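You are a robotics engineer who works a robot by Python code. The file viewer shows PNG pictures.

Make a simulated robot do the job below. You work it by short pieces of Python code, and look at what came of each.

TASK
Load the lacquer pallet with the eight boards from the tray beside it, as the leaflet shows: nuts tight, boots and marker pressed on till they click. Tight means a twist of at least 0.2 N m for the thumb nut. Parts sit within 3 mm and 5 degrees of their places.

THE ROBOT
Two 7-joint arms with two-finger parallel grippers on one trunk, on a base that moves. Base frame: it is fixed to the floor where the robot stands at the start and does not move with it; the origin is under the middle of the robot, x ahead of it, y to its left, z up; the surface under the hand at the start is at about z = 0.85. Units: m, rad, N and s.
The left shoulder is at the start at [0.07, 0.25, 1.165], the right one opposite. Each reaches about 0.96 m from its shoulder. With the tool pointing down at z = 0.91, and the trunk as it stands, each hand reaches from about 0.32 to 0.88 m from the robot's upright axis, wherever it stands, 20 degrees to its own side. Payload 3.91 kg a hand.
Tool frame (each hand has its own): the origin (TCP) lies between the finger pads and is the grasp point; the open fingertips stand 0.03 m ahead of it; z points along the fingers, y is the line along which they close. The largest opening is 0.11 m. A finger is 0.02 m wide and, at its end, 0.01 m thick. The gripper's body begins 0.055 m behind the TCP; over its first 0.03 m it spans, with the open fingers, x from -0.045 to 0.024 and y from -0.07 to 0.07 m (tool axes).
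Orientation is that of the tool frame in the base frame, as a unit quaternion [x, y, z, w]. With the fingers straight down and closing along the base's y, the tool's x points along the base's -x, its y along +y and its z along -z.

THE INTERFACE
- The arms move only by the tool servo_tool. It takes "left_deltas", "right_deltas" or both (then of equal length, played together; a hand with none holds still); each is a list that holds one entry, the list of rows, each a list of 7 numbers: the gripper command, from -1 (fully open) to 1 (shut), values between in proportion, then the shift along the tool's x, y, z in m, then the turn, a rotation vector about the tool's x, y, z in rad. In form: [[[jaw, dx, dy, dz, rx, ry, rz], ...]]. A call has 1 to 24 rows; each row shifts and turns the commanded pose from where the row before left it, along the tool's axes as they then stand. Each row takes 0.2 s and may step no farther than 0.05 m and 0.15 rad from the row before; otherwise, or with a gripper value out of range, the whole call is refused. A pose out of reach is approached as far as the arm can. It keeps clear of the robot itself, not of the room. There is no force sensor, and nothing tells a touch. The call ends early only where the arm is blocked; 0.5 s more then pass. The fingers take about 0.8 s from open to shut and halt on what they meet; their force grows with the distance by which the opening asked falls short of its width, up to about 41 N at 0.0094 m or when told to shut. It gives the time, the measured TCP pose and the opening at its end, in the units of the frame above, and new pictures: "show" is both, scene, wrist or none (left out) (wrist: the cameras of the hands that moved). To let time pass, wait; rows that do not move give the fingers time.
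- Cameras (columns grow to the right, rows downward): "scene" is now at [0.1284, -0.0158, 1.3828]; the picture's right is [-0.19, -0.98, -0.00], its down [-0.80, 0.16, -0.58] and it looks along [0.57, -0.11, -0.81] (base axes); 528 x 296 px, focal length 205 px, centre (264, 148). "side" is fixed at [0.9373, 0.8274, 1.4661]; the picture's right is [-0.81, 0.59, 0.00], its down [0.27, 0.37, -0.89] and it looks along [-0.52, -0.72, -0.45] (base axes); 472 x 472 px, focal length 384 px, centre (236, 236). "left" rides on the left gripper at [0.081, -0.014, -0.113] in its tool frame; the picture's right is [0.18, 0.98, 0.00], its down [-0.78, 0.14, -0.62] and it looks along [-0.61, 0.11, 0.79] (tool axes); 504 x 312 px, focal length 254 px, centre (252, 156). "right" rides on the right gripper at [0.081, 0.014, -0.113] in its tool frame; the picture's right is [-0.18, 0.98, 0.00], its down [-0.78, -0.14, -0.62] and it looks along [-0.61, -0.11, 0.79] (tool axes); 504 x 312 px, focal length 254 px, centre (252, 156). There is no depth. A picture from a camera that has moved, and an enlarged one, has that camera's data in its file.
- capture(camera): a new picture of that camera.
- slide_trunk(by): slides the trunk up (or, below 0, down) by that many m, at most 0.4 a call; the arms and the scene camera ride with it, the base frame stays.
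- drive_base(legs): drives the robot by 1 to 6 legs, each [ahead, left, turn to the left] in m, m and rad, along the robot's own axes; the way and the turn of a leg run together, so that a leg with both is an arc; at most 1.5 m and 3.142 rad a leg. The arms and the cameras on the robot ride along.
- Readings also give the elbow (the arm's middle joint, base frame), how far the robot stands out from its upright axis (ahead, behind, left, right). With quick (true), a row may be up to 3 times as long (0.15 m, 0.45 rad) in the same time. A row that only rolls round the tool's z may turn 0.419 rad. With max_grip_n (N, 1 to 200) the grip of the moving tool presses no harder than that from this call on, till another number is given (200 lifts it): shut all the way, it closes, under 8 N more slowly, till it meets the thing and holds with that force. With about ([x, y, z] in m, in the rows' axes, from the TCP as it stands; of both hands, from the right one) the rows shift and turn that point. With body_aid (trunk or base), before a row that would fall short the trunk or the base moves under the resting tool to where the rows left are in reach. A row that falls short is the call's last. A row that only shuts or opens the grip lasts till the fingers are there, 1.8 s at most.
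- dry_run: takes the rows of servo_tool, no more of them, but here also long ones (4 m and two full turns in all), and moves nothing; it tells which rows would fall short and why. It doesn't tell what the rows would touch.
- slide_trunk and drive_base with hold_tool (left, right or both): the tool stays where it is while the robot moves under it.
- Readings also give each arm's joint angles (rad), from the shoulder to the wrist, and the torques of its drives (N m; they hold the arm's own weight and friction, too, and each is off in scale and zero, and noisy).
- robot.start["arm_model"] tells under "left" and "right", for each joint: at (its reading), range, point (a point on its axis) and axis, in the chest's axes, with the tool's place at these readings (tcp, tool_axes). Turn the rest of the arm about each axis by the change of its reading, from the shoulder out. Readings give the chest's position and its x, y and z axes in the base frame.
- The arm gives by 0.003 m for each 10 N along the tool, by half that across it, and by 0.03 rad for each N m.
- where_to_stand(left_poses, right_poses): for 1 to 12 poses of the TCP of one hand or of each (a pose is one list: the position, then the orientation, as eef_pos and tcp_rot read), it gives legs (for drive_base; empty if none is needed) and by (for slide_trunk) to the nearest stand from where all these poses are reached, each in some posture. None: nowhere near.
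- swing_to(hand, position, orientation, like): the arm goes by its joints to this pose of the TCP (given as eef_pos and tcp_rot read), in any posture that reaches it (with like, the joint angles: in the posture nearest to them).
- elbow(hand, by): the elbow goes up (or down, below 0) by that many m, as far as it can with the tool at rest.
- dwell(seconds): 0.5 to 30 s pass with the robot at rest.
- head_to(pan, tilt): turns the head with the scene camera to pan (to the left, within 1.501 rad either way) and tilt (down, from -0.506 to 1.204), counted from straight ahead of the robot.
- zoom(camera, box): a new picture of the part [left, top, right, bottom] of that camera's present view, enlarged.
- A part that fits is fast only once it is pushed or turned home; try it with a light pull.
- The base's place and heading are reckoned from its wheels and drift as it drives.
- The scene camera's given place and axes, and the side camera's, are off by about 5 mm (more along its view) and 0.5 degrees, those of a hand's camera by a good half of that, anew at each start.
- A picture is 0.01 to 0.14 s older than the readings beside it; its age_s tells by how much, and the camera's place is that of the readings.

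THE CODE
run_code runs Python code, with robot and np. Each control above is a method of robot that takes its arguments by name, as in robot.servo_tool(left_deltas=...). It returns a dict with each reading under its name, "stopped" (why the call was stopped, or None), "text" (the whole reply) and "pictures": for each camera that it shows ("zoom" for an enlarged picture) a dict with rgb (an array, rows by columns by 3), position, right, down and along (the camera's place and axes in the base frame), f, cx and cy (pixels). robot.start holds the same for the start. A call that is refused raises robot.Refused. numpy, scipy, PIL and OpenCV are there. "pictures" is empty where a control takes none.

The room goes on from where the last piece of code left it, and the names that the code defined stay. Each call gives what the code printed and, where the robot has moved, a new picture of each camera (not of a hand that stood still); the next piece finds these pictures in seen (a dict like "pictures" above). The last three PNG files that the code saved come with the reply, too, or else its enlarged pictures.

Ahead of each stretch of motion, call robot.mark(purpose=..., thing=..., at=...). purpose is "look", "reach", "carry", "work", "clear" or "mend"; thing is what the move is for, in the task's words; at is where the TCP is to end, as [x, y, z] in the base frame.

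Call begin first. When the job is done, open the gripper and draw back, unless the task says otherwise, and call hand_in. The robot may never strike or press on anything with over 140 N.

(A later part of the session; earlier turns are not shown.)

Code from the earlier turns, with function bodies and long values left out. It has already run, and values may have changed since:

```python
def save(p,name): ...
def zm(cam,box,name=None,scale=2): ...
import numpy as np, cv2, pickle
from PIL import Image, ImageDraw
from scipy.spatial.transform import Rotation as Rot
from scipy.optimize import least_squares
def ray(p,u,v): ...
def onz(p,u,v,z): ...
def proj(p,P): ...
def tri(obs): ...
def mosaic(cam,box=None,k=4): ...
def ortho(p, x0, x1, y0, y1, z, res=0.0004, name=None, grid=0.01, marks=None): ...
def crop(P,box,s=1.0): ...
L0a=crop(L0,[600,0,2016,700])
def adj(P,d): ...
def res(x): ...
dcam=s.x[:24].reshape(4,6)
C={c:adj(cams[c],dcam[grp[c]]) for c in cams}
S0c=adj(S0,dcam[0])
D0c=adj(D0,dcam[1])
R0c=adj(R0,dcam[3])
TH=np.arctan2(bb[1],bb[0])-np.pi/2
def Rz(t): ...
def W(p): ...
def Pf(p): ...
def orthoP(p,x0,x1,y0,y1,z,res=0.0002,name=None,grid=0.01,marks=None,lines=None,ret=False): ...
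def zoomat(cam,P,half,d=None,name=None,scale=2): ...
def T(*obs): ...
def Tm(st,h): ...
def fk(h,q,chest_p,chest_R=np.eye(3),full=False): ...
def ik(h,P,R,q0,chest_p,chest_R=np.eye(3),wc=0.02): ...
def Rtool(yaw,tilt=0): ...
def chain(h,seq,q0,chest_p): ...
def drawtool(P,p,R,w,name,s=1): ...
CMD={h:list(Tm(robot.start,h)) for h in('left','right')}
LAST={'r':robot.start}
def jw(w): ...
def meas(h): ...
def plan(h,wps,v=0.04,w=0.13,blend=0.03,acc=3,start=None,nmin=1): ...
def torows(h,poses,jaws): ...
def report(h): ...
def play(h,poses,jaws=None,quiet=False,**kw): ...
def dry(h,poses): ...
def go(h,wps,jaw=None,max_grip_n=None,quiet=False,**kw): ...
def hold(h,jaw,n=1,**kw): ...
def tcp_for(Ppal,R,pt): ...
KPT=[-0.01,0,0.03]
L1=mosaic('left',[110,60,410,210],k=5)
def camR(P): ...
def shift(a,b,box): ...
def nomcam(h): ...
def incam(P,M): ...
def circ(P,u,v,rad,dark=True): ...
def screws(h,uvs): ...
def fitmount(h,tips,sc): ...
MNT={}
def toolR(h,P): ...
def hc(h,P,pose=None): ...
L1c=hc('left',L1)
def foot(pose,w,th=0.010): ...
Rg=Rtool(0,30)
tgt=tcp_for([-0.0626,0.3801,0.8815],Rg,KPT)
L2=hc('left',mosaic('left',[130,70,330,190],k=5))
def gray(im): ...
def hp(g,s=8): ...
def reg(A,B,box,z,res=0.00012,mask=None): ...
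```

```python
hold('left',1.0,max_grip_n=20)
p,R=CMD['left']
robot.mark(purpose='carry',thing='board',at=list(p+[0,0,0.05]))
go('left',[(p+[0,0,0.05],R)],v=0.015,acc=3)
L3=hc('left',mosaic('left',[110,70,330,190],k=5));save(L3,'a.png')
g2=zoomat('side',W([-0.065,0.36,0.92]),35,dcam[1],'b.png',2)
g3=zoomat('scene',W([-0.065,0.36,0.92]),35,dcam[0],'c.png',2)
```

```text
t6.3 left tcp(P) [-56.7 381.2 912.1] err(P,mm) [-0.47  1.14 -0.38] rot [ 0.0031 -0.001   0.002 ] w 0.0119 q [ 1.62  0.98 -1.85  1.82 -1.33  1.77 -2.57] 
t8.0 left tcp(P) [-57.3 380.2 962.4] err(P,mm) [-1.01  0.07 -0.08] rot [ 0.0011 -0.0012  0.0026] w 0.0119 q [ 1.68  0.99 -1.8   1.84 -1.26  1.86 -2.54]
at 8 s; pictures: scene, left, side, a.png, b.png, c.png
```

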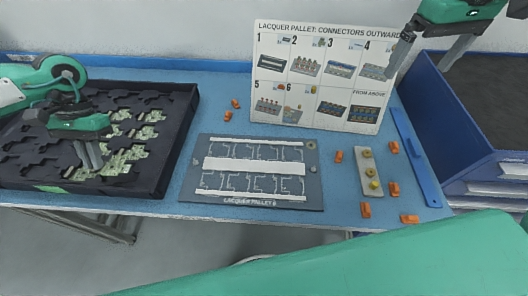

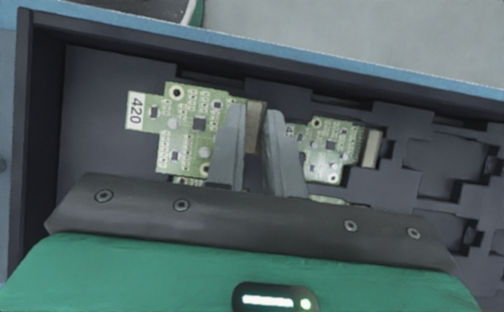

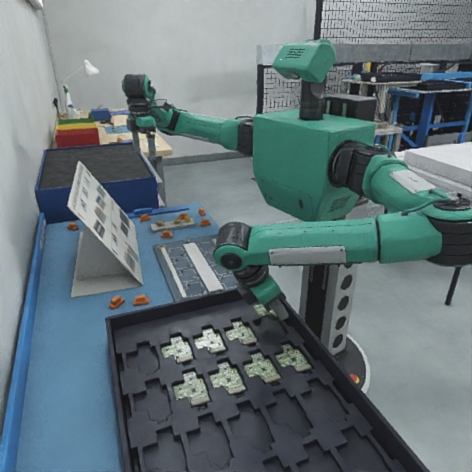

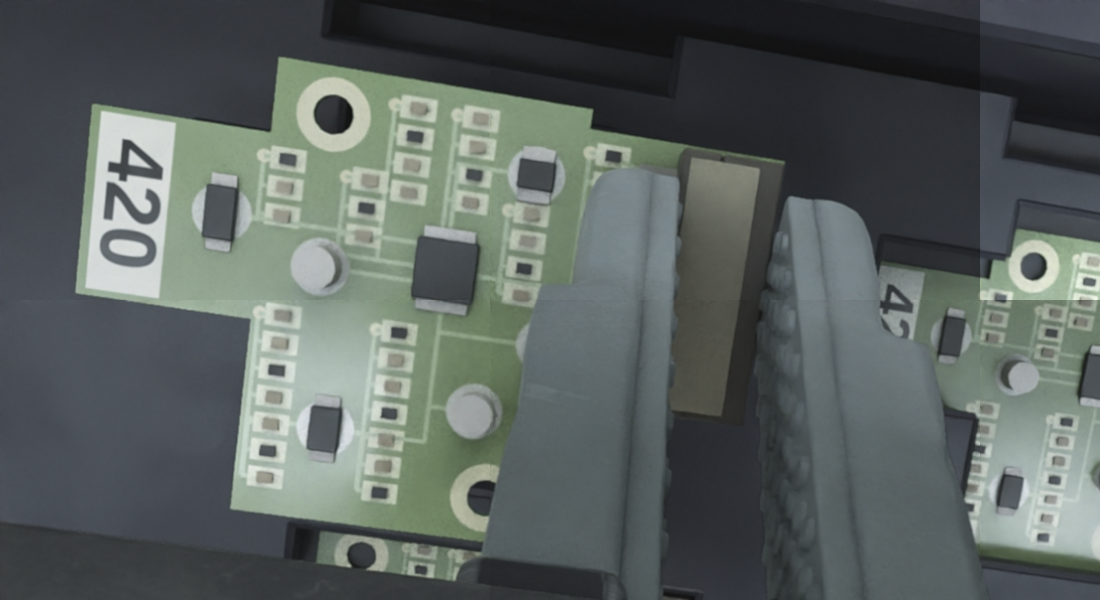

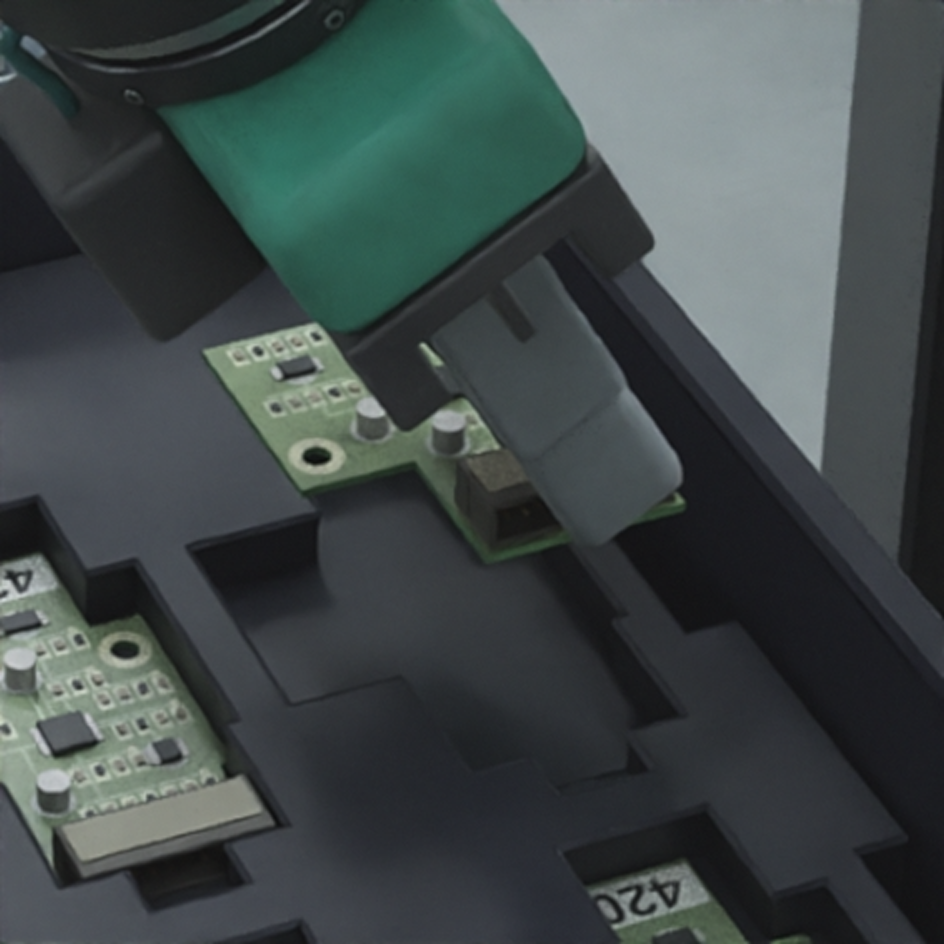

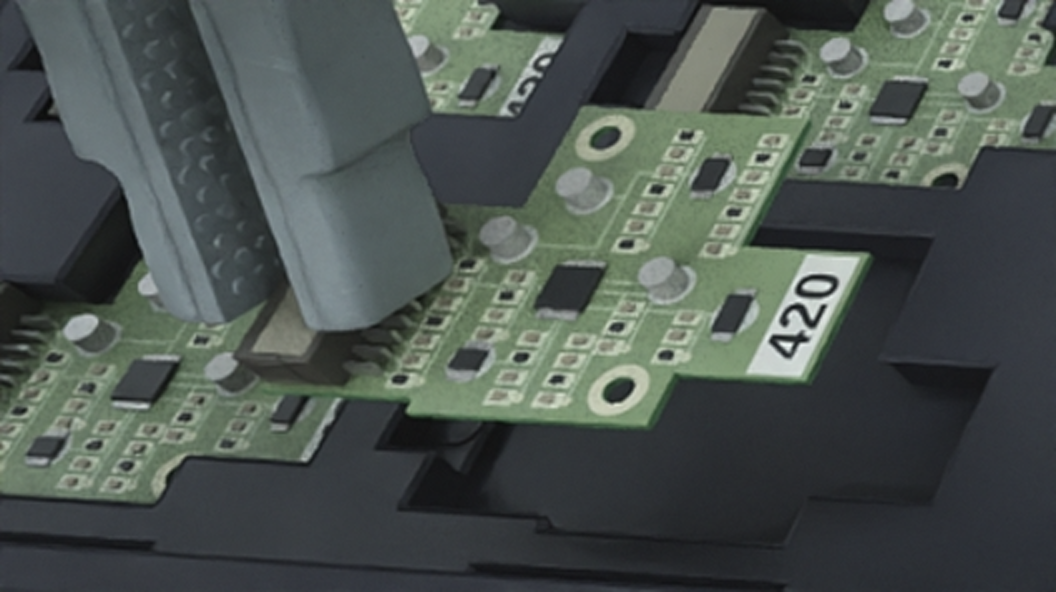

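```python
Pq=W([0.052,-0.11,0.866])
k1=zoomat('right',Pq,42,dcam[3],'a.png',2.5)
k2=zoomat('side',Pq,20,dcam[1],'b.png',2)
k3=zoomat('scene',Pq,25,dcam[0],'c.png',2.2)
```

```text
at 8 s; pictures: a.png, b.png, c.png
```

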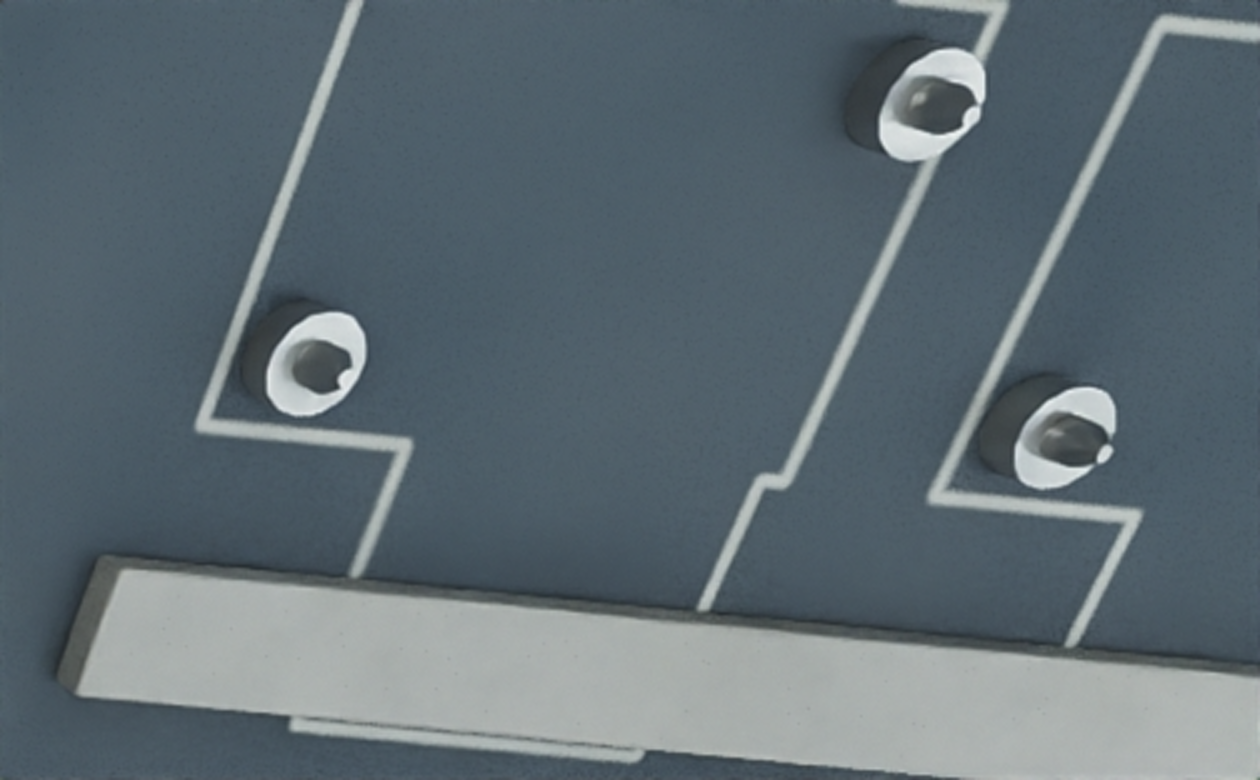

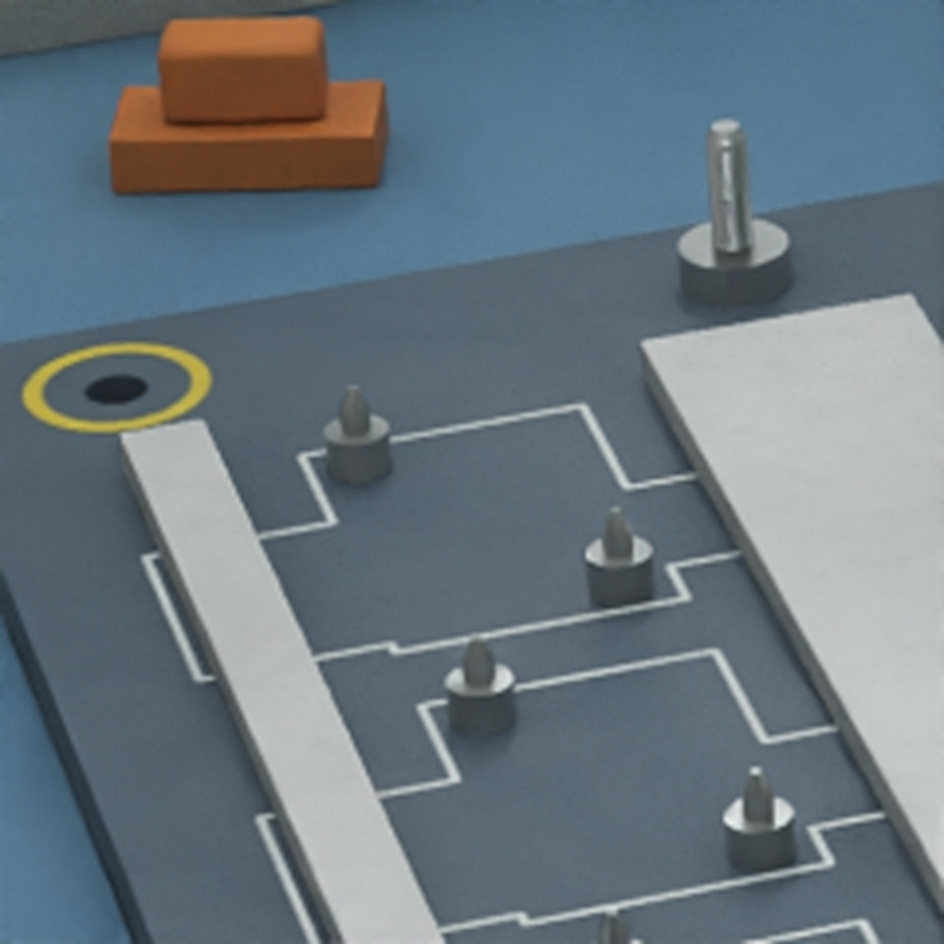

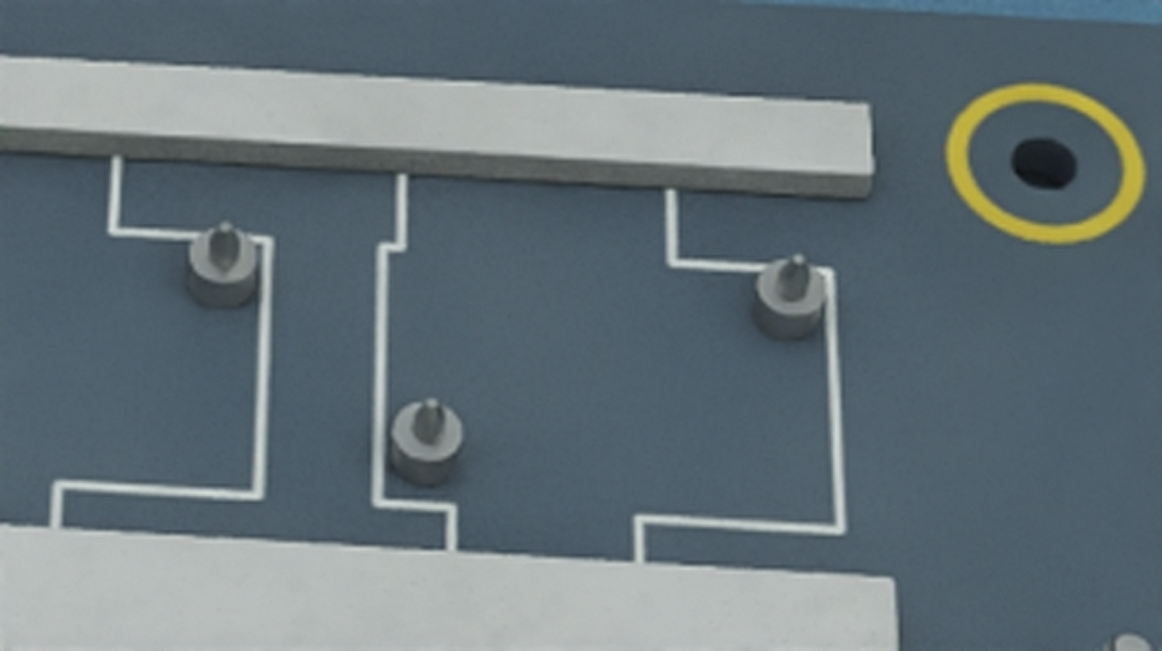

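```python
print('pin1 tip',T((k1,345,379),(k2,353,389),(k3,799,259)))
print('pin1 base',T((k1,316,363),(k2,357,429),(k3,791,291)))
print('pin2 tip',T((k1,971,115),(k2,616,511),(k3,432,403)))
print('pin2 base',T((k1,932,104),(k2,619,553),(k3,427,435)))
print('pin3 tip',T((k1,1104,453),(k2,478,638),(k3,226,227)))
print('corner',T((k1,204,425),(k2,303,456),(k3,829,272)))
print('corner',T((k1,406,444),(k2,333,522),(k3,673,262)))
print('corner',T((k1,1000,7),(k2,686,599),(k3,378,501)))
print('rail',T((k1,120,571),(k2,205,421),(k3,874,171)))
print('rail',T((k1,78,694),(k2,122,434),(k3,870,104)))
print('mid',T((k2,641,343),(k3,894,577)))
# line positions from the scene ortho
res=0.0001
im=gray(orthoP(S0c,-0.11,0.11,-0.16,0.16,0.859,res=res))
def peaks(prof,c0):
    from scipy.signal import find_peaks
    pk,_=find_peaks(cv2.GaussianBlur(prof[None].astype(np.float32),(0,0),3)[0],prominence=30);o=[]
    for k in pk:
        w=prof[k-12:k+13];w=np.clip(w-(w.max()+w.min())/2,0,None);o.append(round((c0-((w*np.arange(k-12,k+13)).sum()/w.sum()+.5)*res)*1000,2))
    return o
def rowp(a0,a1): return peaks(im[int((0.11-a1)/res):int((0.11-a0)/res)].mean(0),0.16)
def colp(b0,b1): return peaks(im[:,int((0.16-b1)/res):int((0.16-b0)/res)].mean(1),0.11)
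for a0,a1 in((.05,.057),(-.055,-.045),(.074,.08),(-.078,-.073),(.0245,.028),(-.028,-.022)): print(a0,rowp(a0,a1))
for b0,b1 in((.095,.1),(-.128,-.123),(.123,.128),(-.1,-.095)): print(b0,colp(b0,b1))
```

```text
pin1 tip (array([  63. , -135.1,  871.2]), [0.4, 0.3, 0.1])
pin1 base (array([  62.8, -135.1,  864.7]), [0.5, 0.2, 0.3])
pin2 tip (array([ 37.4, -87.8, 871.4]), [0.3, 0.3, 0.2])
pin2 base (array([ 37.3, -87.8, 864.7]), [0.5, 0.2, 0.4])
pin3 tip (array([ 63. , -60.8, 871.4]), [0.6, 0.5, 0.2])
corner (array([  69.8, -140.9,  859. ]), [0.4, 0.4, 0.2])
corner (array([  69.9, -120.5,  859.1]), [0.3, 0.3, 0.0])
corner (array([ 29.9, -82. , 859.2]), [0.3, 0.3, 0.2])
rail (array([  82.3, -146.5,  864.5]), [0.4, 0.8, 0.4])
rail (array([  93.7, -146.4,  864.6]), [0.5, 0.5, 0.2])
mid (array([  19.5, -146.3,  864.6]), [0.2, 0.2])
0.05 [np.float64(140.55), np.float64(81.55), np.float64(66.31), np.float64(7.26), np.float64(-7.96), np.float64(-66.81), np.float64(-82.13), np.float64(-141.05)]
-0.055 [np.float64(140.66), np.float64(81.69), np.float64(66.4), np.float64(7.38), np.float64(-7.82), np.float64(-66.82), np.float64(-82.08), np.float64(-141.02)]
0.074 [np.float64(137.97), np.float64(102.0), np.float64(63.73), np.float64(27.78), np.float64(-10.33), np.float64(-46.23), np.float64(-84.53), np.float64(-120.45)]
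-0.078 [np.float64(120.09), np.float64(84.1), np.float64(45.77), np.float64(9.92), np.float64(-28.26), np.float64(-64.15), np.float64(-102.52), np.float64(-138.43)]
0.0245 [np.float64(131.1), np.float64(107.15), np.float64(56.88), np.float64(32.81), np.float64(-17.37), np.float64(-41.2), np.float64(-91.59), np.float64(-115.39)]
-0.028 [np.float64(114.98), np.float64(91.15), np.float64(40.71), np.float64(16.89), np.float64(-33.3), np.float64(-57.36), np.float64(-107.52), np.float64(-131.54)]
0.095 [np.float64(97.0), np.float64(70.02), np.float64(29.94), np.float64(-15.69), np.float64(-81.09), np.float64(-96.23)]
-0.128 [np.float64(96.8), np.float64(69.75), np.float64(29.62), np.float64(22.03), np.float64(-81.31), np.float64(-96.46)]
0.123 [np.float64(96.92), np.float64(-15.48), np.float64(-30.07), np.float64(-70.18), np.float64(-90.52)]
-0.1 [np.float64(96.54), np.float64(-15.85), np.float64(-30.3), np.float64(-70.44), np.float64(-81.39)]
at 8 s; pictures: none, as the robot has not moved
```

```python
def warpplane(p,Tp,TR,u0,u1,v0,v1,res):
    """picture of the plane (origin Tp, axes TR); rows: u falling, columns: v falling"""
    us=u1-(np.arange(int(round((u1-u0)/res)))+0.5)*res;vs=v1-(np.arange(int(round((v1-v0)/res)))+0.5)*res
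    U,V=np.meshgrid(us,vs,indexing='ij')
    uv=proj(p,Tp+U[...,None]*TR[:,0]+V[...,None]*TR[:,1])-0.5
    return cv2.remap(np.asarray(p['rgb']).astype(np.uint8),uv[...,0].astype(np.float32),uv[...,1].astype(np.float32),cv2.INTER_LINEAR)
BB=(-0.034,0.062,-0.058,0.012);BRES=0.00015
RT=Rz(TH+np.pi/2)
tA=warpplane(L1c,W([-0.081043,0.330641,0.8785]),RT,*BB,BRES);tB=warpplane(L1c,W([-0.078715,0.442116,0.8785]),RT,*BB,BRES)
Ug=BB[1]-(np.arange(tA.shape[0])+.5)*BRES;Vg=BB[3]-(np.arange(tA.shape[1])+.5)*BRES
TB=np.where((Ug>0.0195)[:,None,None],tB,tA)
print(reg(L1c,L1c,[-0.086,-0.03,0.323,0.347],0.8785)[0])
Image.fromarray(np.hstack([tA,tB,TB])).save('a.png')
```

```text
1.0
at 8 s; pictures: a.png
```

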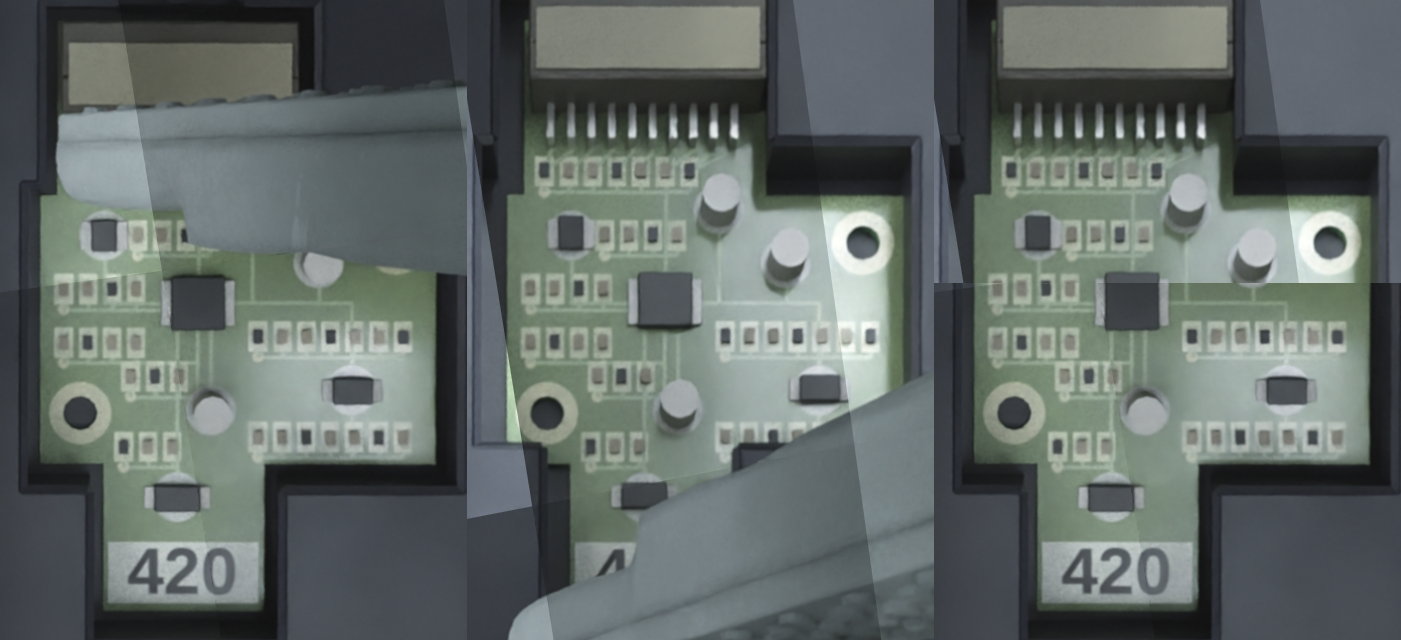

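```python
PATCH=[(80,413),(135,446),(160,446),(75,342),(123,342),(75,289),(123,289),(142,376),(270,437),(318,437),(366,437),(391,437),(270,337),(318,337),(366,337),(391,337),(145,572),(182,572),(219,572),(395,242),(150,235),(198,235),(90,171),(138,171),(186,171),(210,171)]
TBg=hp(gray(TB),6)
def subpk(m):
    _,mx,_,(x,y)=cv2.minMaxLoc(m)
    if 0<x<m.shape[1]-1 and 0<y<m.shape[0]-1:
        dx=.5*(m[y,x-1]-m[y,x+1])/(m[y,x-1]-2*m[y,x]+m[y,x+1]);dy=.5*(m[y-1,x]-m[y+1,x])/(m[y-1,x]-2*m[y,x]+m[y+1,x])
        return x+dx,y+dy,mx
    return x,y,0
def findboard(p,Tp,TR,tilt_sig=0.02,z_sig=0.003,search=0.008,name=None,verbose=True):
    Tp=np.array(Tp,float);Tp0=Tp.copy();TR0=TR.copy()
    # coarse
    best=None;k=int(search/BRES);sub=TBg[270:610,40:440]
    for dy in np.radians([-4,-2,0,2,4]):
        R=TR@Rz(dy)
        g=hp(gray(warpplane(p,Tp,R,BB[0]-k*BRES,BB[1]+k*BRES,BB[2]-k*BRES,BB[3]+k*BRES,BRES)),6)
        x,y,mx=subpk(cv2.matchTemplate(g[270:610+2*k,40:440+2*k],sub,cv2.TM_CCOEFF_NORMED))
        if best is None or mx>best[0]: best=(mx,Tp+R@[-(y-k)*BRES,-(x-k)*BRES,0],R)
    c0,Tp,TR=best
    for it,s in enumerate((10,5,4)):
        g=hp(gray(warpplane(p,Tp,TR,*BB,BRES)),6);X=[];uv=[]
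        for (x,y) in PATCH:
            h_=19
            xx,yy,mx=subpk(cv2.matchTemplate(g[y-h_-s:y+h_+s+1,x-h_-s:x+h_+s+1],TBg[y-h_:y+h_+1,x-h_:x+h_+1],cv2.TM_CCOEFF_NORMED))
            if mx>0.7:
                m=np.array([Ug[y],Vg[x],0]);X.append(m);uv.append(proj(p,Tp+TR@(m-[(yy-s)*BRES,(xx-s)*BRES,0])))
        X=np.array(X);uv=np.array(uv);sc=np.linalg.norm(Tp-p['position'])/p['f']
        def rs(x):
            R=Rot.from_rotvec(x[3:]).as_matrix()@TR;t=Tp+x[:3]
            return np.r_[((proj(p,t+X@R.T)-uv)*sc/0.00006).ravel(),(R[:,2]-TR0[:,2])/tilt_sig,(t[2]-Tp0[2])/z_sig]
        s_=least_squares(rs,np.zeros(6),loss='soft_l1',x_scale=[.001]*3+[.01]*3)
        TR=Rot.from_rotvec(s_.x[3:]).as_matrix()@TR;Tp=Tp+s_.x[:3]
    Rp=Rz(TH).T@TR
    if verbose: print(' board: ncc %.2f n %d rms %.3f hole2 %s yaw %.2f normal %s'%(c0,len(X),np.sqrt(np.mean(s_.fun[:-4]**2))*0.06,np.round(Pf(Tp)*1000,2),np.degrees(np.arctan2(Rp[1,0],Rp[0,0])),np.round(Rp[:2,2],3)))
    if name: Image.fromarray(warpplane(p,Tp,TR,*BB,BRES)).save(name)
    return Tp,TR
CK=[0.1113,0.0371,-0.0371,-0.1113]
H1=np.array([0.0255,-0.0473,0]);CONN=np.array([0.0511,-0.0147,0.009])
def slot(row,k):   # hole2 pin in the pallet's own frame, board yaw
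    s=1 if row=='F' else -1
    return np.array([s*0.03755,CK[k]+s*0.0237,0.8666]),(0 if s>0 else np.pi)
SEG=[]
for s in(1,-1):
    for c in CK:
        poly=[(.022,.01995),(.03,.01995),(.03,.02947),(.0701,.02947),(.0701,.02675),(.080,.02675)],[(.022,-.0039),(.03,-.0039),(.03,-.02947),(.0701,-.02947),(.0701,-.00915),(.080,-.00915)],[(.0966,.02675),(.0966,-.00915)]
        for pl in poly:
            for a,b in zip(pl[:-1],pl[1:]):
                a=np.array([s*a[0],c+s*a[1]]);b=np.array([s*b[0],c+s*b[1]]);Ln=np.linalg.norm(b-a);t=(b-a)/Ln
                for d in np.arange(0.0025,Ln-0.002,0.003): SEG.append(np.r_[a+t*d,-t[1],t[0]])
SEG=np.array(SEG)
def findpallet(p,x0=(0,0,0,0),z_sig=0.001,search=0.004,name=None,verbose=True,near=None):
    """x=(da,db,dyaw,dz) of the pallet in the pallet frame as this picture sees it"""
    x=np.array(x0,float);g=gray(np.asarray(p['rgb']).astype(np.uint8));Hh,Ww=g.shape
    def place(x,q): 
        c,s=np.cos(x[2]),np.sin(x[2]);return np.stack([x[0]+c*q[...,0]-s*q[...,1],x[1]+s*q[...,0]+c*q[...,1],np.full(q.shape[:-1],0.859+x[3])],-1)
    SG=SEG if near is None else SEG[np.linalg.norm(SEG[:,:2]-near[:2],axis=1)<0.13]
    for it,sr in enumerate((search,0.0015,0.001)):
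        off=np.arange(-sr-0.0015,sr+0.0015,0.0001);tt=np.array([-.001,-.0005,0,.0005,.001])
        q=SG[:,None,None,:2]+off[None,:,None,None]*SG[:,None,None,2:]+tt[None,None,:,None]*np.stack([SG[:,3],-SG[:,2]],1)[:,None,None,:]
        uv=proj(p,W(place(x,q)))-0.5
        ok=((uv[...,0]>0)&(uv[...,0]<Ww-1)&(uv[...,1]>0)&(uv[...,1]<Hh-1)).all((1,2))
        sh=uv.shape[:3];uv=uv.reshape(sh[0],-1,2).astype(np.float32)
        pr=cv2.remap(g,uv[...,0],uv[...,1],cv2.INTER_LINEAR).reshape(sh).mean(2)
        sat=cv2.remap(np.asarray(p['rgb']).astype(np.float32),uv[...,0],uv[...,1],cv2.INTER_LINEAR).reshape(sh+(3,)).mean(2)
        prs=cv2.GaussianBlur(pr,(0,0),sigmaX=2,sigmaY=0.01)
        rid=np.minimum(prs[:,12:-12]-prs[:,:-24],prs[:,12:-12]-prs[:,24:])
        obs=[];idx=[]
        for i in np.where(ok)[0]:
            j=rid[i].argmax()
            if rid[i,j]<35: continue
            a_,b_=sat[i,j],sat[i,j+24]
            if min(a_[2]-a_[1],b_[2]-b_[1])<0: continue
            w=pr[i,j+2:j+23];w=np.clip(w-(w.max()+max(w[0],w[-1]))/2,0,None)
            if w.sum()<=0: continue
            o=(w*off[j+2:j+23]).sum()/w.sum();idx.append(i);obs.append(proj(p,W(place(x,SG[i,:2]+o*SG[i,2:]))))
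        obs=np.array(obs);S=SG[idx]
        d=np.array(p['along'])+((obs[:,:1]-p['cx'])*np.array(p['right'])+(obs[:,1:]-p['cy'])*np.array(p['down']))/p['f'];o=np.array(p['position'])
        def rs(y):
            X=Pf(o+d*((0.859+y[3]-o[2])/d[:,2:]))[:,:2]-y[:2];c,s=np.cos(y[2]),np.sin(y[2])
            X=np.stack([c*X[:,0]+s*X[:,1],-s*X[:,0]+c*X[:,1]],1)
            return np.r_[((X-S[:,:2])*S[:,2:]).sum(1)/0.00015,(y[3]-x0[3])/z_sig]
        s_=least_squares(rs,x,loss='cauchy' if it else 'soft_l1',x_scale=[.001,.001,.01,.001]);x=s_.x
    if verbose: print(' pallet: n %d inl %d (a-lines %d) med %.3f da,db %s yaw %.2f dz %.2f'%(len(S),(np.abs(s_.fun)<2).sum(),(np.abs(S[:,2])>.5).sum(),np.median(np.abs(s_.fun))*0.15,np.round(x[:2]*1000,2),np.degrees(x[2]),x[3]*1000))
    if name:
        I=Image.fromarray(np.asarray(p['rgb']).astype(np.uint8));dr=ImageDraw.Draw(I)
        for (u,v),f in zip(obs,s_.fun): dr.ellipse([u-2,v-2,u+2,v+2],fill='red' if abs(f)<2 else 'blue')
        I.save(name)
    return x
def palpt(x,q): return W(np.array([x[0],x[1],x[3]])+Rz(x[2])@np.asarray(q,float))
findpallet(S0c);findpallet(R0c);findpallet(D0c)
findboard(L2,W([-0.0815,0.3295,0.8785]),RT)
Bp,BR=findboard(L3,W([-0.0815,0.3295,0.9275]),RT)
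tp,tR=L3['tool'];GRIP=(tR.T@(Bp-tp),tR.T@BR);print(GRIP)
```

```text
pallet: n 398 inl 350 (a-lines 154) med 0.051 da,db [-0.23 -0.23] yaw -0.05 dz 0.12
 pallet: n 88 inl 87 (a-lines 25) med 0.019 da,db [-0.27 -0.65] yaw -0.11 dz 2.70
 pallet: n 250 inl 228 (a-lines 162) med 0.113 da,db [-1.01 -2.14] yaw 0.09 dz -0.55
 board: ncc 0.83 n 20 rms 0.021 hole2 [-81.49 329.33 877.46] yaw 89.95 normal [ 0.001 -0.002]
 board: ncc 0.82 n 21 rms 0.019 hole2 [-81.13 328.84 928.18] yaw 90.39 normal [ 0.005 -0.004]
(array([ 0.0046, -0.0513,  0.0421]), array([[ 0.004 ,  0.8689,  0.495 ],
       [ 1.    , -0.0038, -0.0014],
       [ 0.0007,  0.495 , -0.8689]]))
at 8 s; pictures: none, as the robot has not moved
```

```python
def tool_for_board(Bp,BR,grip):
    R=BR@grip[1].T;return Bp-R@grip[0],R
def slotpose(row,k,x=(0,0,0,0),dz=0):
    q,y=slot(row,k);return palpt(x,q+[0,0,dz]),Rz(TH+y+x[2])
XP=np.array([-0.0003,-0.0003,0,0])
tp,tR=tool_for_board(*slotpose('N',0,XP,0.012),GRIP)
p,R=CMD['left']
def rmix(Ra,Rb,s): return (Rot.from_rotvec(s*Rot.from_matrix(Rb@Ra.T).as_rotvec())*Rot.from_matrix(Ra)).as_matrix()
a=p+[0,0,0.025];b=tp+[0,0,0.045]
m=0.3*a+0.7*b;m[2]=a[2]
ps=plan('left',[(a,R),(m,rmix(R,tR,0.75)),(b,tR),(tp,tR)],blend=0.025,acc=4)
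print(len(ps),dry('left',ps),Pf(m))
robot.mark(purpose='carry',thing='board',at=list(tp))
play('left',ps)
def look_place(row,k,name='a.png'):
    global GRIP,LP
    LP=P=hc('left',mosaic('left',[10,10,410,200],k=4))
    tp,tR=P['tool']
    Bp,BR=findboard(P,tp+tR@GRIP[0],tR@GRIP[1],search=0.003)
    GRIP=(tR.T@(Bp-tp),tR.T@BR)
    x=findpallet(P,XP,z_sig=0.002,name=name,near=slot(row,k)[0])
    Sp,SR=slotpose(row,k,x)
    e2=(Sp-Bp)@Rz(TH);e1=(Sp+SR@H1-Bp-BR@H1)@Rz(TH)
    print(' to go: hole2 %s hole1 %s; cam given-cmd %s'%(np.round(e2*1000,2),np.round(e1*1000,2),np.round((P['given']-P['position'])@Rz(TH)*1000,1)))
    return x,Bp,BR
x,Bp,BR=look_place('N',0)
```

```text
18 every row is in reach [-0.0792  0.1927  0.9875]
t11.9 left tcp(P) [-90.3 113.9 912.6] err(P,mm) [-1.26  1.53 -0.21] rot [-0.0008  0.0037 -0.0075] w 0.0119 q [ 1.65  0.84 -1.93  2.32 -1.52  0.83 -0.47] 
 board: ncc 0.75 n 21 rms 0.022 hole2 [-38.1   87.09 878.14] yaw 179.60 normal [ 0.002 -0.003]
 pallet: n 95 inl 87 (a-lines 36) med 0.023 da,db [ 1.46 -3.53] yaw -0.16 dz -0.13
 to go: hole2 [  2.25  -2.91 -11.67] hole1 [  2.06  -3.02 -11.85]; cam given-cmd [-4.   2.1  1.1]
at 12 s; pictures: scene, left, side, a.png
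```

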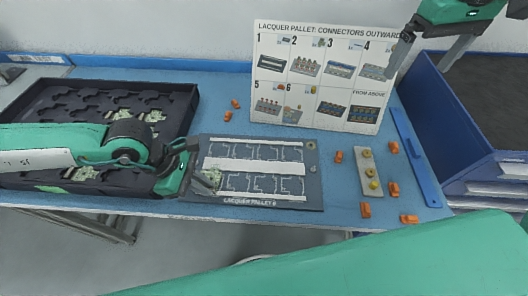

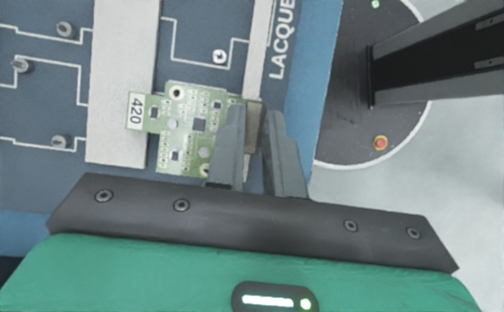

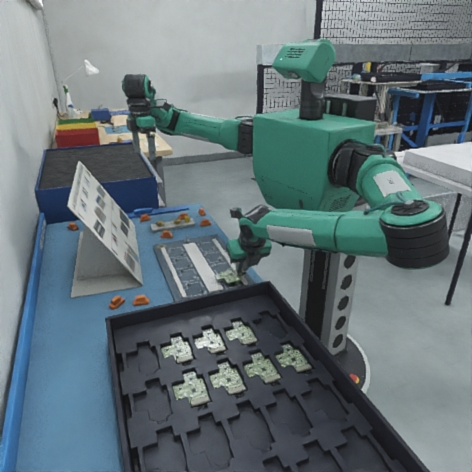

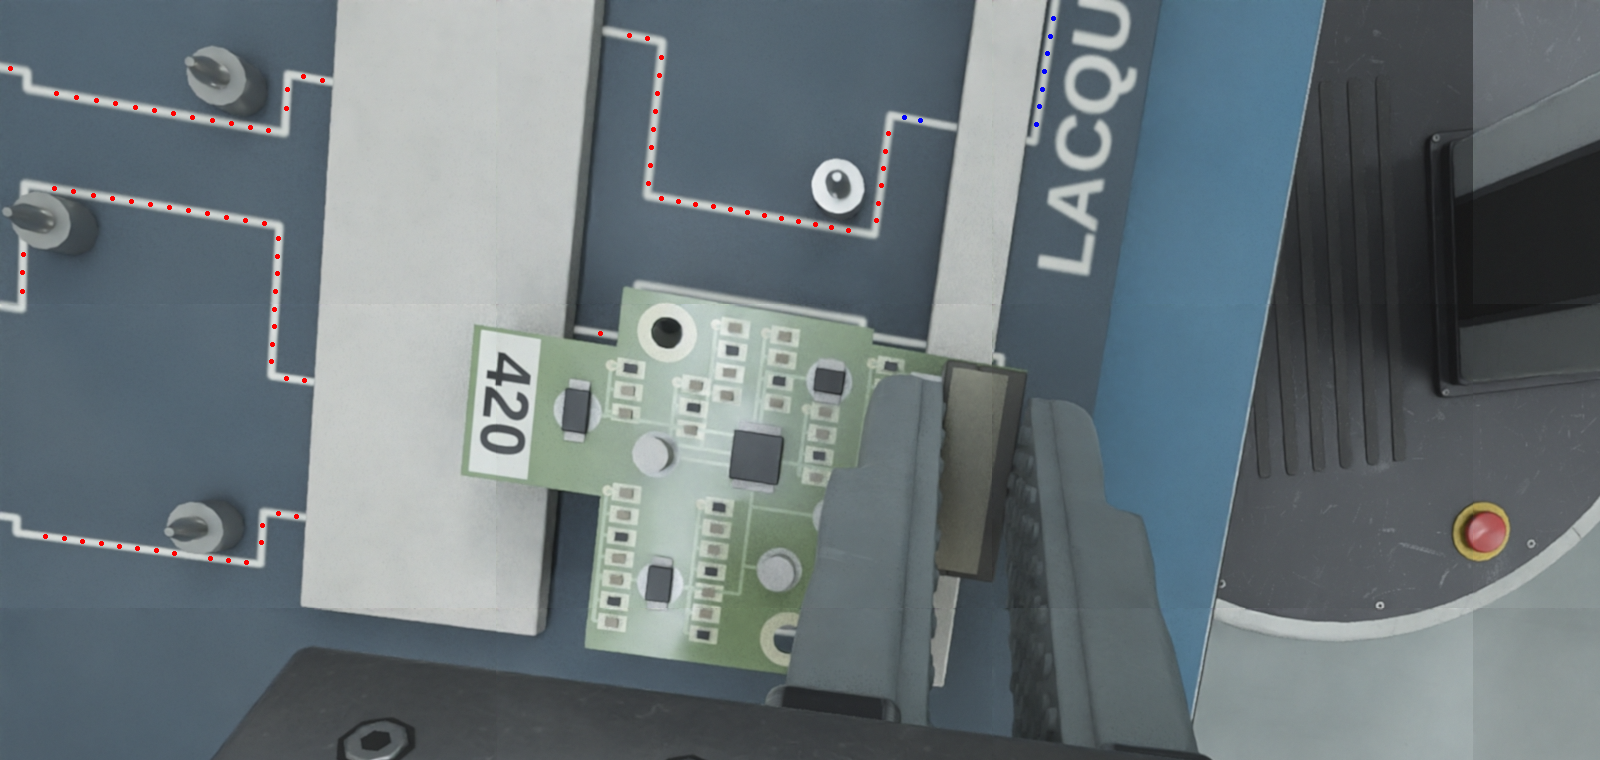

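```python
for (u,v) in [(837,177),(192,62),(9,211),(171,531)]:
    q=onz(LP,u,v,0.8715+x[3]);print(np.round((Pf(q)-[x[0],x[1],0])@Rz(x[2])*1000,2))
def correct(row,k,x,Bp,BR,dz,h='left'):
    """commanded pose that takes the held board to its place (dz above)"""
    Sp,SR=slotpose(row,k,x,dz)
    dy=np.arctan2((SR.T@BR)[1,0],(SR.T@BR)[0,0]);D=Rz(-dy)
    c=Bp+BR@H1/2;ct=Sp+SR@H1/2
    p,R=CMD[h];return ct+D@(p-c),D@R
tp,tR=correct('N',0,x,Bp,BR,0.0085)
go('left',[(tp,tR)],v=0.004,acc=1.5)
x,Bp,BR=look_place('N',0)
```

```text
[-63.09  60.68 871.37]
[ 37.17  60.68 871.37]
[ 62.77  87.5  871.37]
[ 37.32 134.52 871.37]
t12.9 left tcp(P) [-87.7 109.9 910.2] err(P,mm) [-0.8   0.7   0.65] rot [-0.0007 -0.0049 -0.0048] w 0.0119 q [ 1.64  0.83 -1.94  2.32 -1.54  0.83 -0.44] 
 board: ncc 0.76 n 21 rms 0.028 hole2 [-35.49  84.34 875.21] yaw -179.98 normal [-0.007 -0.004]
 pallet: n 97 inl 88 (a-lines 37) med 0.024 da,db [ 1.26 -2.96] yaw -0.23 dz -0.26
 to go: hole2 [-0.45  0.45 -8.87] hole1 [-0.25  0.56 -8.89]; cam given-cmd [-2.6  1.9  1.8]
at 13 s; pictures: scene, left, side, a.png
```

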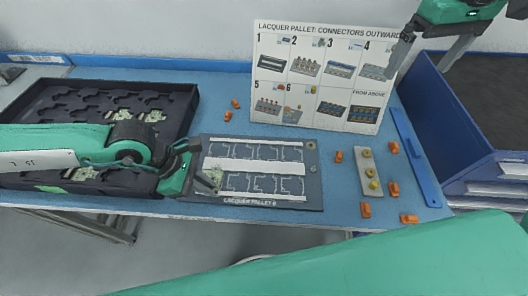

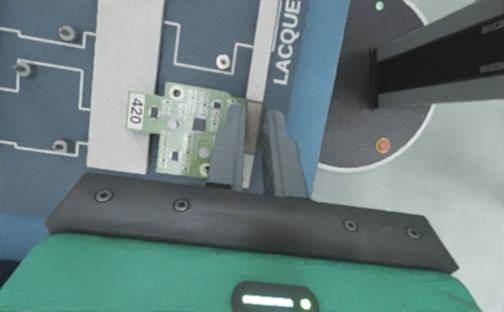

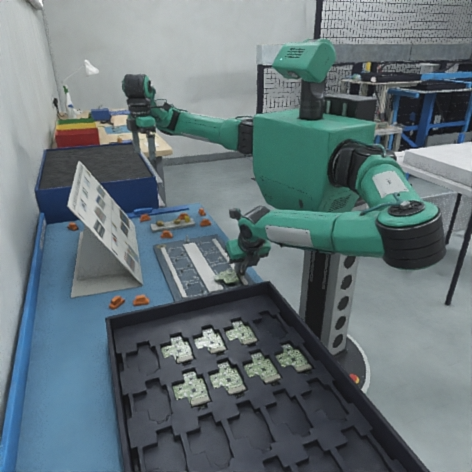

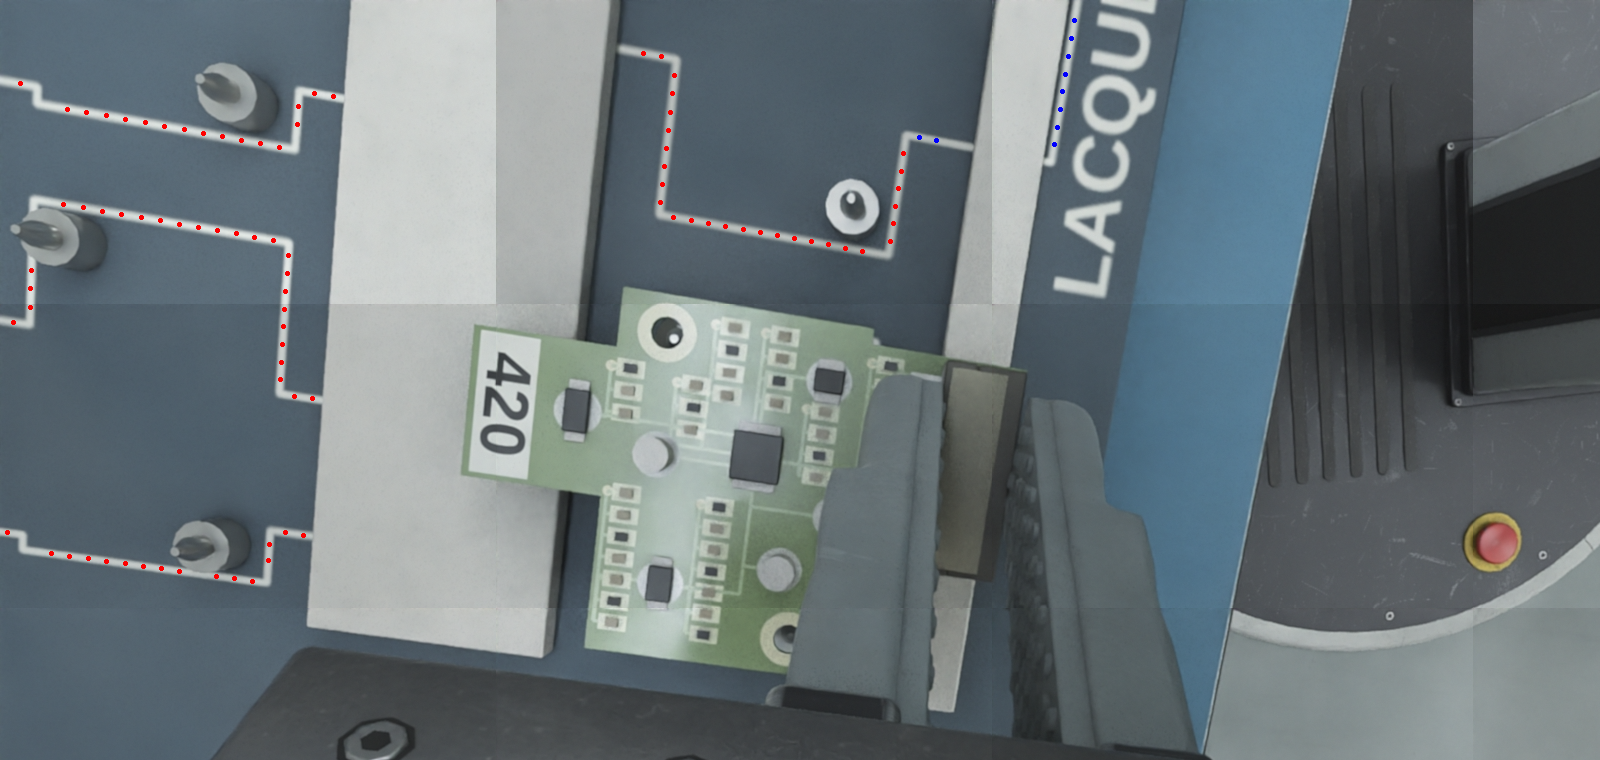

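```python
tp,tR=correct('N',0,x,Bp,BR,0.0)
go('left',[(tp,tR)],v=0.003,acc=1.5)
x,Bp,BR=look_place('N',0)
g3=zoomat('scene',W([-0.06,0.1,0.87]),35,dcam[0],'b.png',2)
```

```text
t14.2 left tcp(P) [-88.6 109.9 901.4] err(P,mm) [-1.28  0.01  0.73] rot [-0.0007 -0.0049 -0.0006] w 0.0119 q [ 1.62  0.83 -1.94  2.31 -1.57  0.82 -0.44] 
 board: ncc 0.77 n 21 rms 0.043 hole2 [-35.87  84.98 866.37] yaw 179.98 normal [-0.005 -0.002]
 pallet: n 89 inl 81 (a-lines 33) med 0.023 da,db [ 1.3  -2.68] yaw -0.25 dz -0.13
 to go: hole2 [-0.01  0.11  0.1 ] hole1 [0.18 0.21 0.12]; cam given-cmd [-2.8  0.8  1. ]
at 14 s; pictures: scene, left, side, a.png, b.png
```

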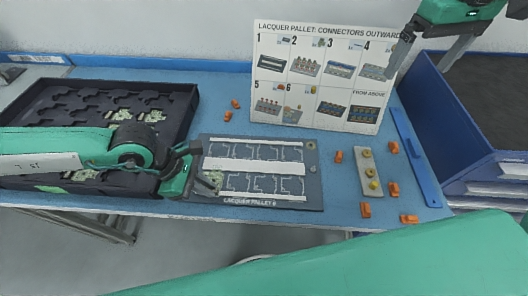

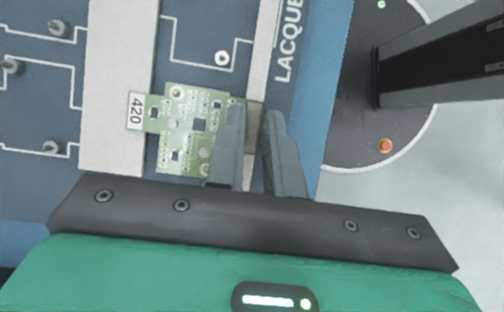

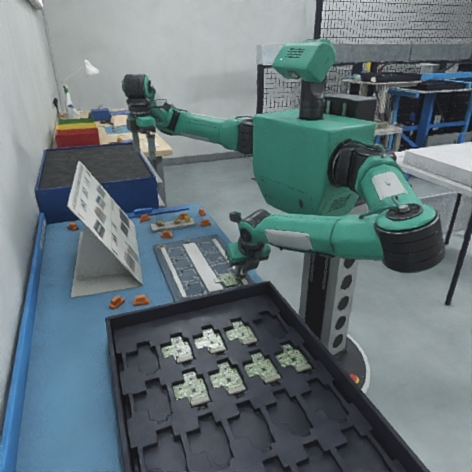

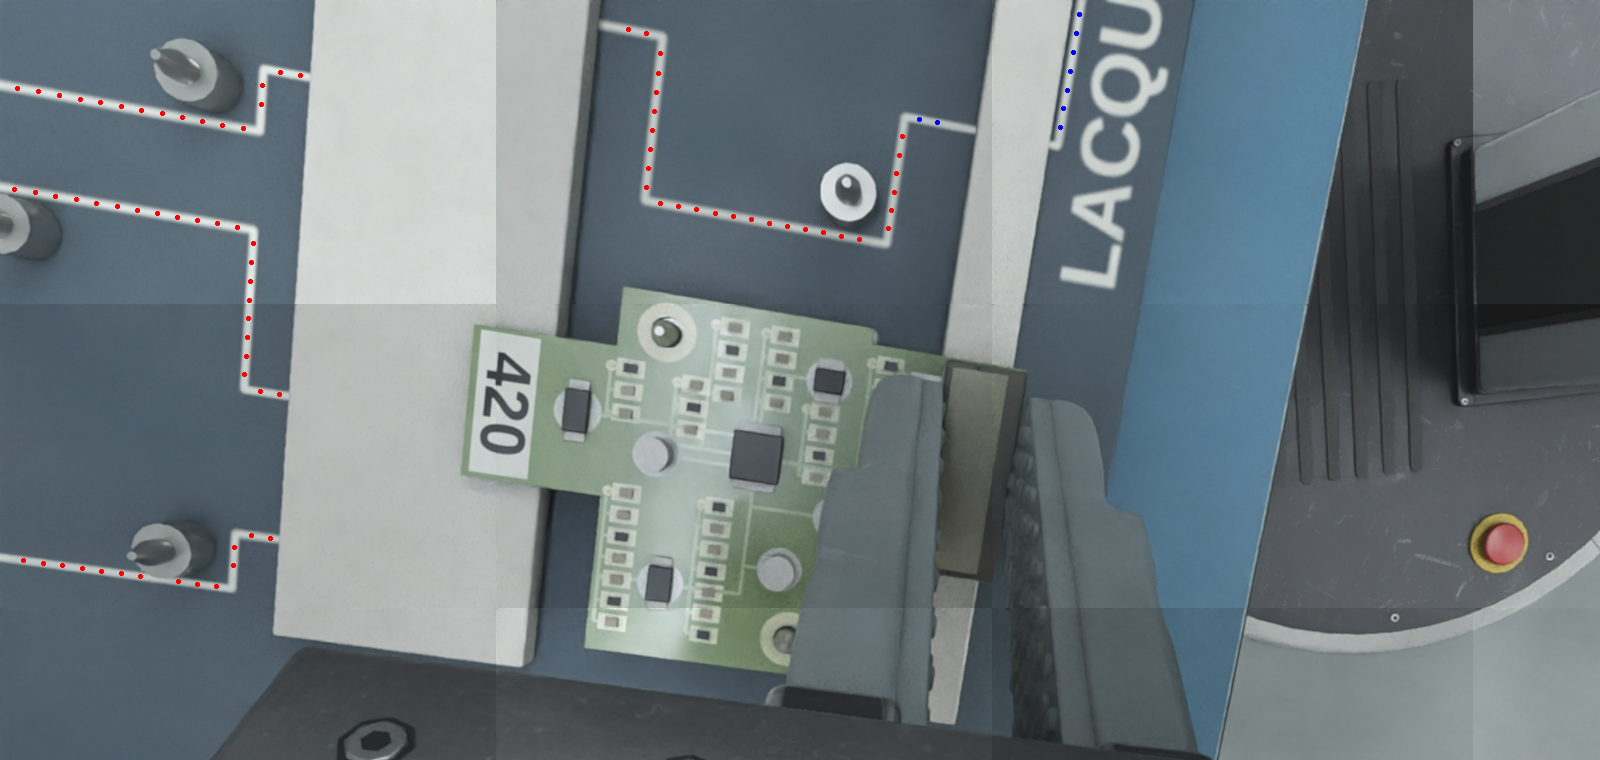

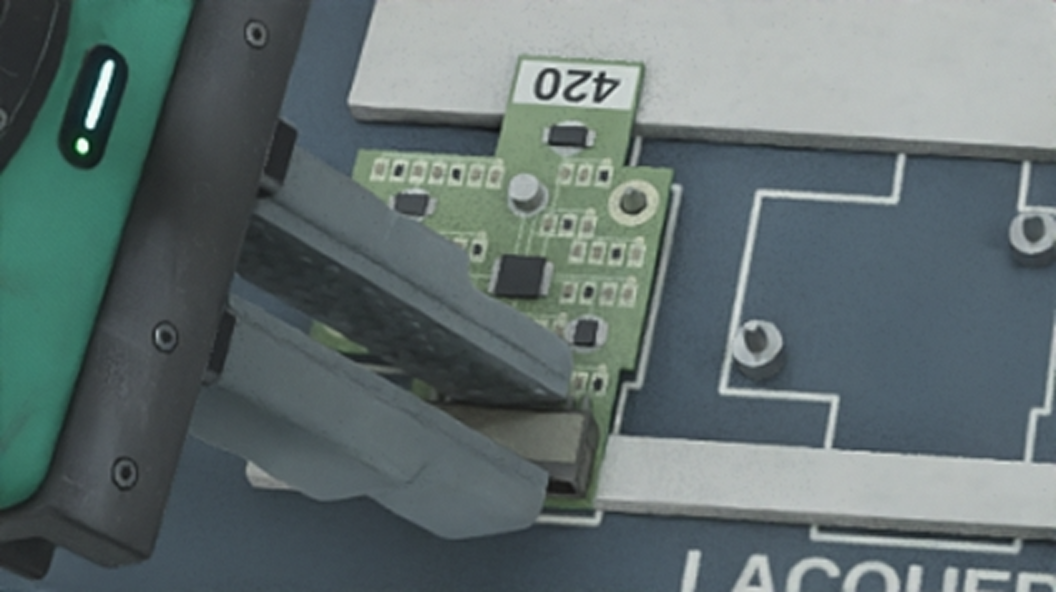

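```python
TRAY={}
for n,(a,b) in {'A1':(-.083,.332),'A2':(-.012,.334),'A3':(.0617,.333),'A4':(.1345,.333),'B1':(-.081,.4435),'B2':(-.0115,.4455),'B3':(.063,.445),'B4':(.1337,.4445)}.items():
    print(n,end='');TRAY[n]=findboard(D0c,W([a,b,0.8785]),RT,tilt_sig=0.0005,z_sig=0.0001,search=0.003)
POCK=np.array([(-51.2,298.7),(-79.7,298.7),(-79.7,321),(-89,321),(-89,365.3),(-86.5,365.3),(-86.5,391.5),(-75.2,391.5),(-75.2,401.7),(-57.3,401.7),(-57.3,391.5),(-46,391.5),(-46,365.3),(-25.6,365.3),(-25.6,321),(-51.2,321),(-51.2,298.7)])/1000-[-0.06625,0.3915]
def pocket(n):   # notch centre (a), pocket's outer edge (b), in the frame of the side picture
    return np.array([-0.0687+0.0724*(int(n[1])-1),0.3925+0.1128*(n[0]=='B')])
orthoP(D0c,-0.1,0.2,0.29,0.53,0.888,res=0.00022,name='a.png',lines=[POCK+pocket(n) for n in TRAY]);
```

```text
A1 board: ncc 0.55 n 18 rms 0.103 hole2 [-83.36 331.96 878.41] yaw 90.15 normal [-0.    -0.001]
A2 board: ncc 0.57 n 18 rms 0.074 hole2 [-12.39 333.56 878.45] yaw 90.22 normal [ 0.    -0.001]
A3 board: ncc 0.47 n 12 rms 0.086 hole2 [ 61.48 333.01 878.45] yaw 90.09 normal [-0. -0.]
A4 board: ncc 0.54 n 13 rms 0.076 hole2 [134.22 333.13 878.45] yaw 90.19 normal [-0. -0.]
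B1 board: ncc 0.58 n 19 rms 0.080 hole2 [-81.47 442.84 878.46] yaw 90.16 normal [-0.    -0.001]
B2 board: ncc 0.59 n 21 rms 0.088 hole2 [-11.84 444.88 878.38] yaw 90.21 normal [-0. -0.]
B3 board: ncc 0.60 n 21 rms 0.092 hole2 [ 62.54 444.71 878.35] yaw 90.14 normal [ 0. -0.]
B4 board: ncc 0.69 n 21 rms 0.071 hole2 [133.35 444.28 878.34] yaw 90.16 normal [-0.    -0.001]
at 14 s; pictures: a.png
```

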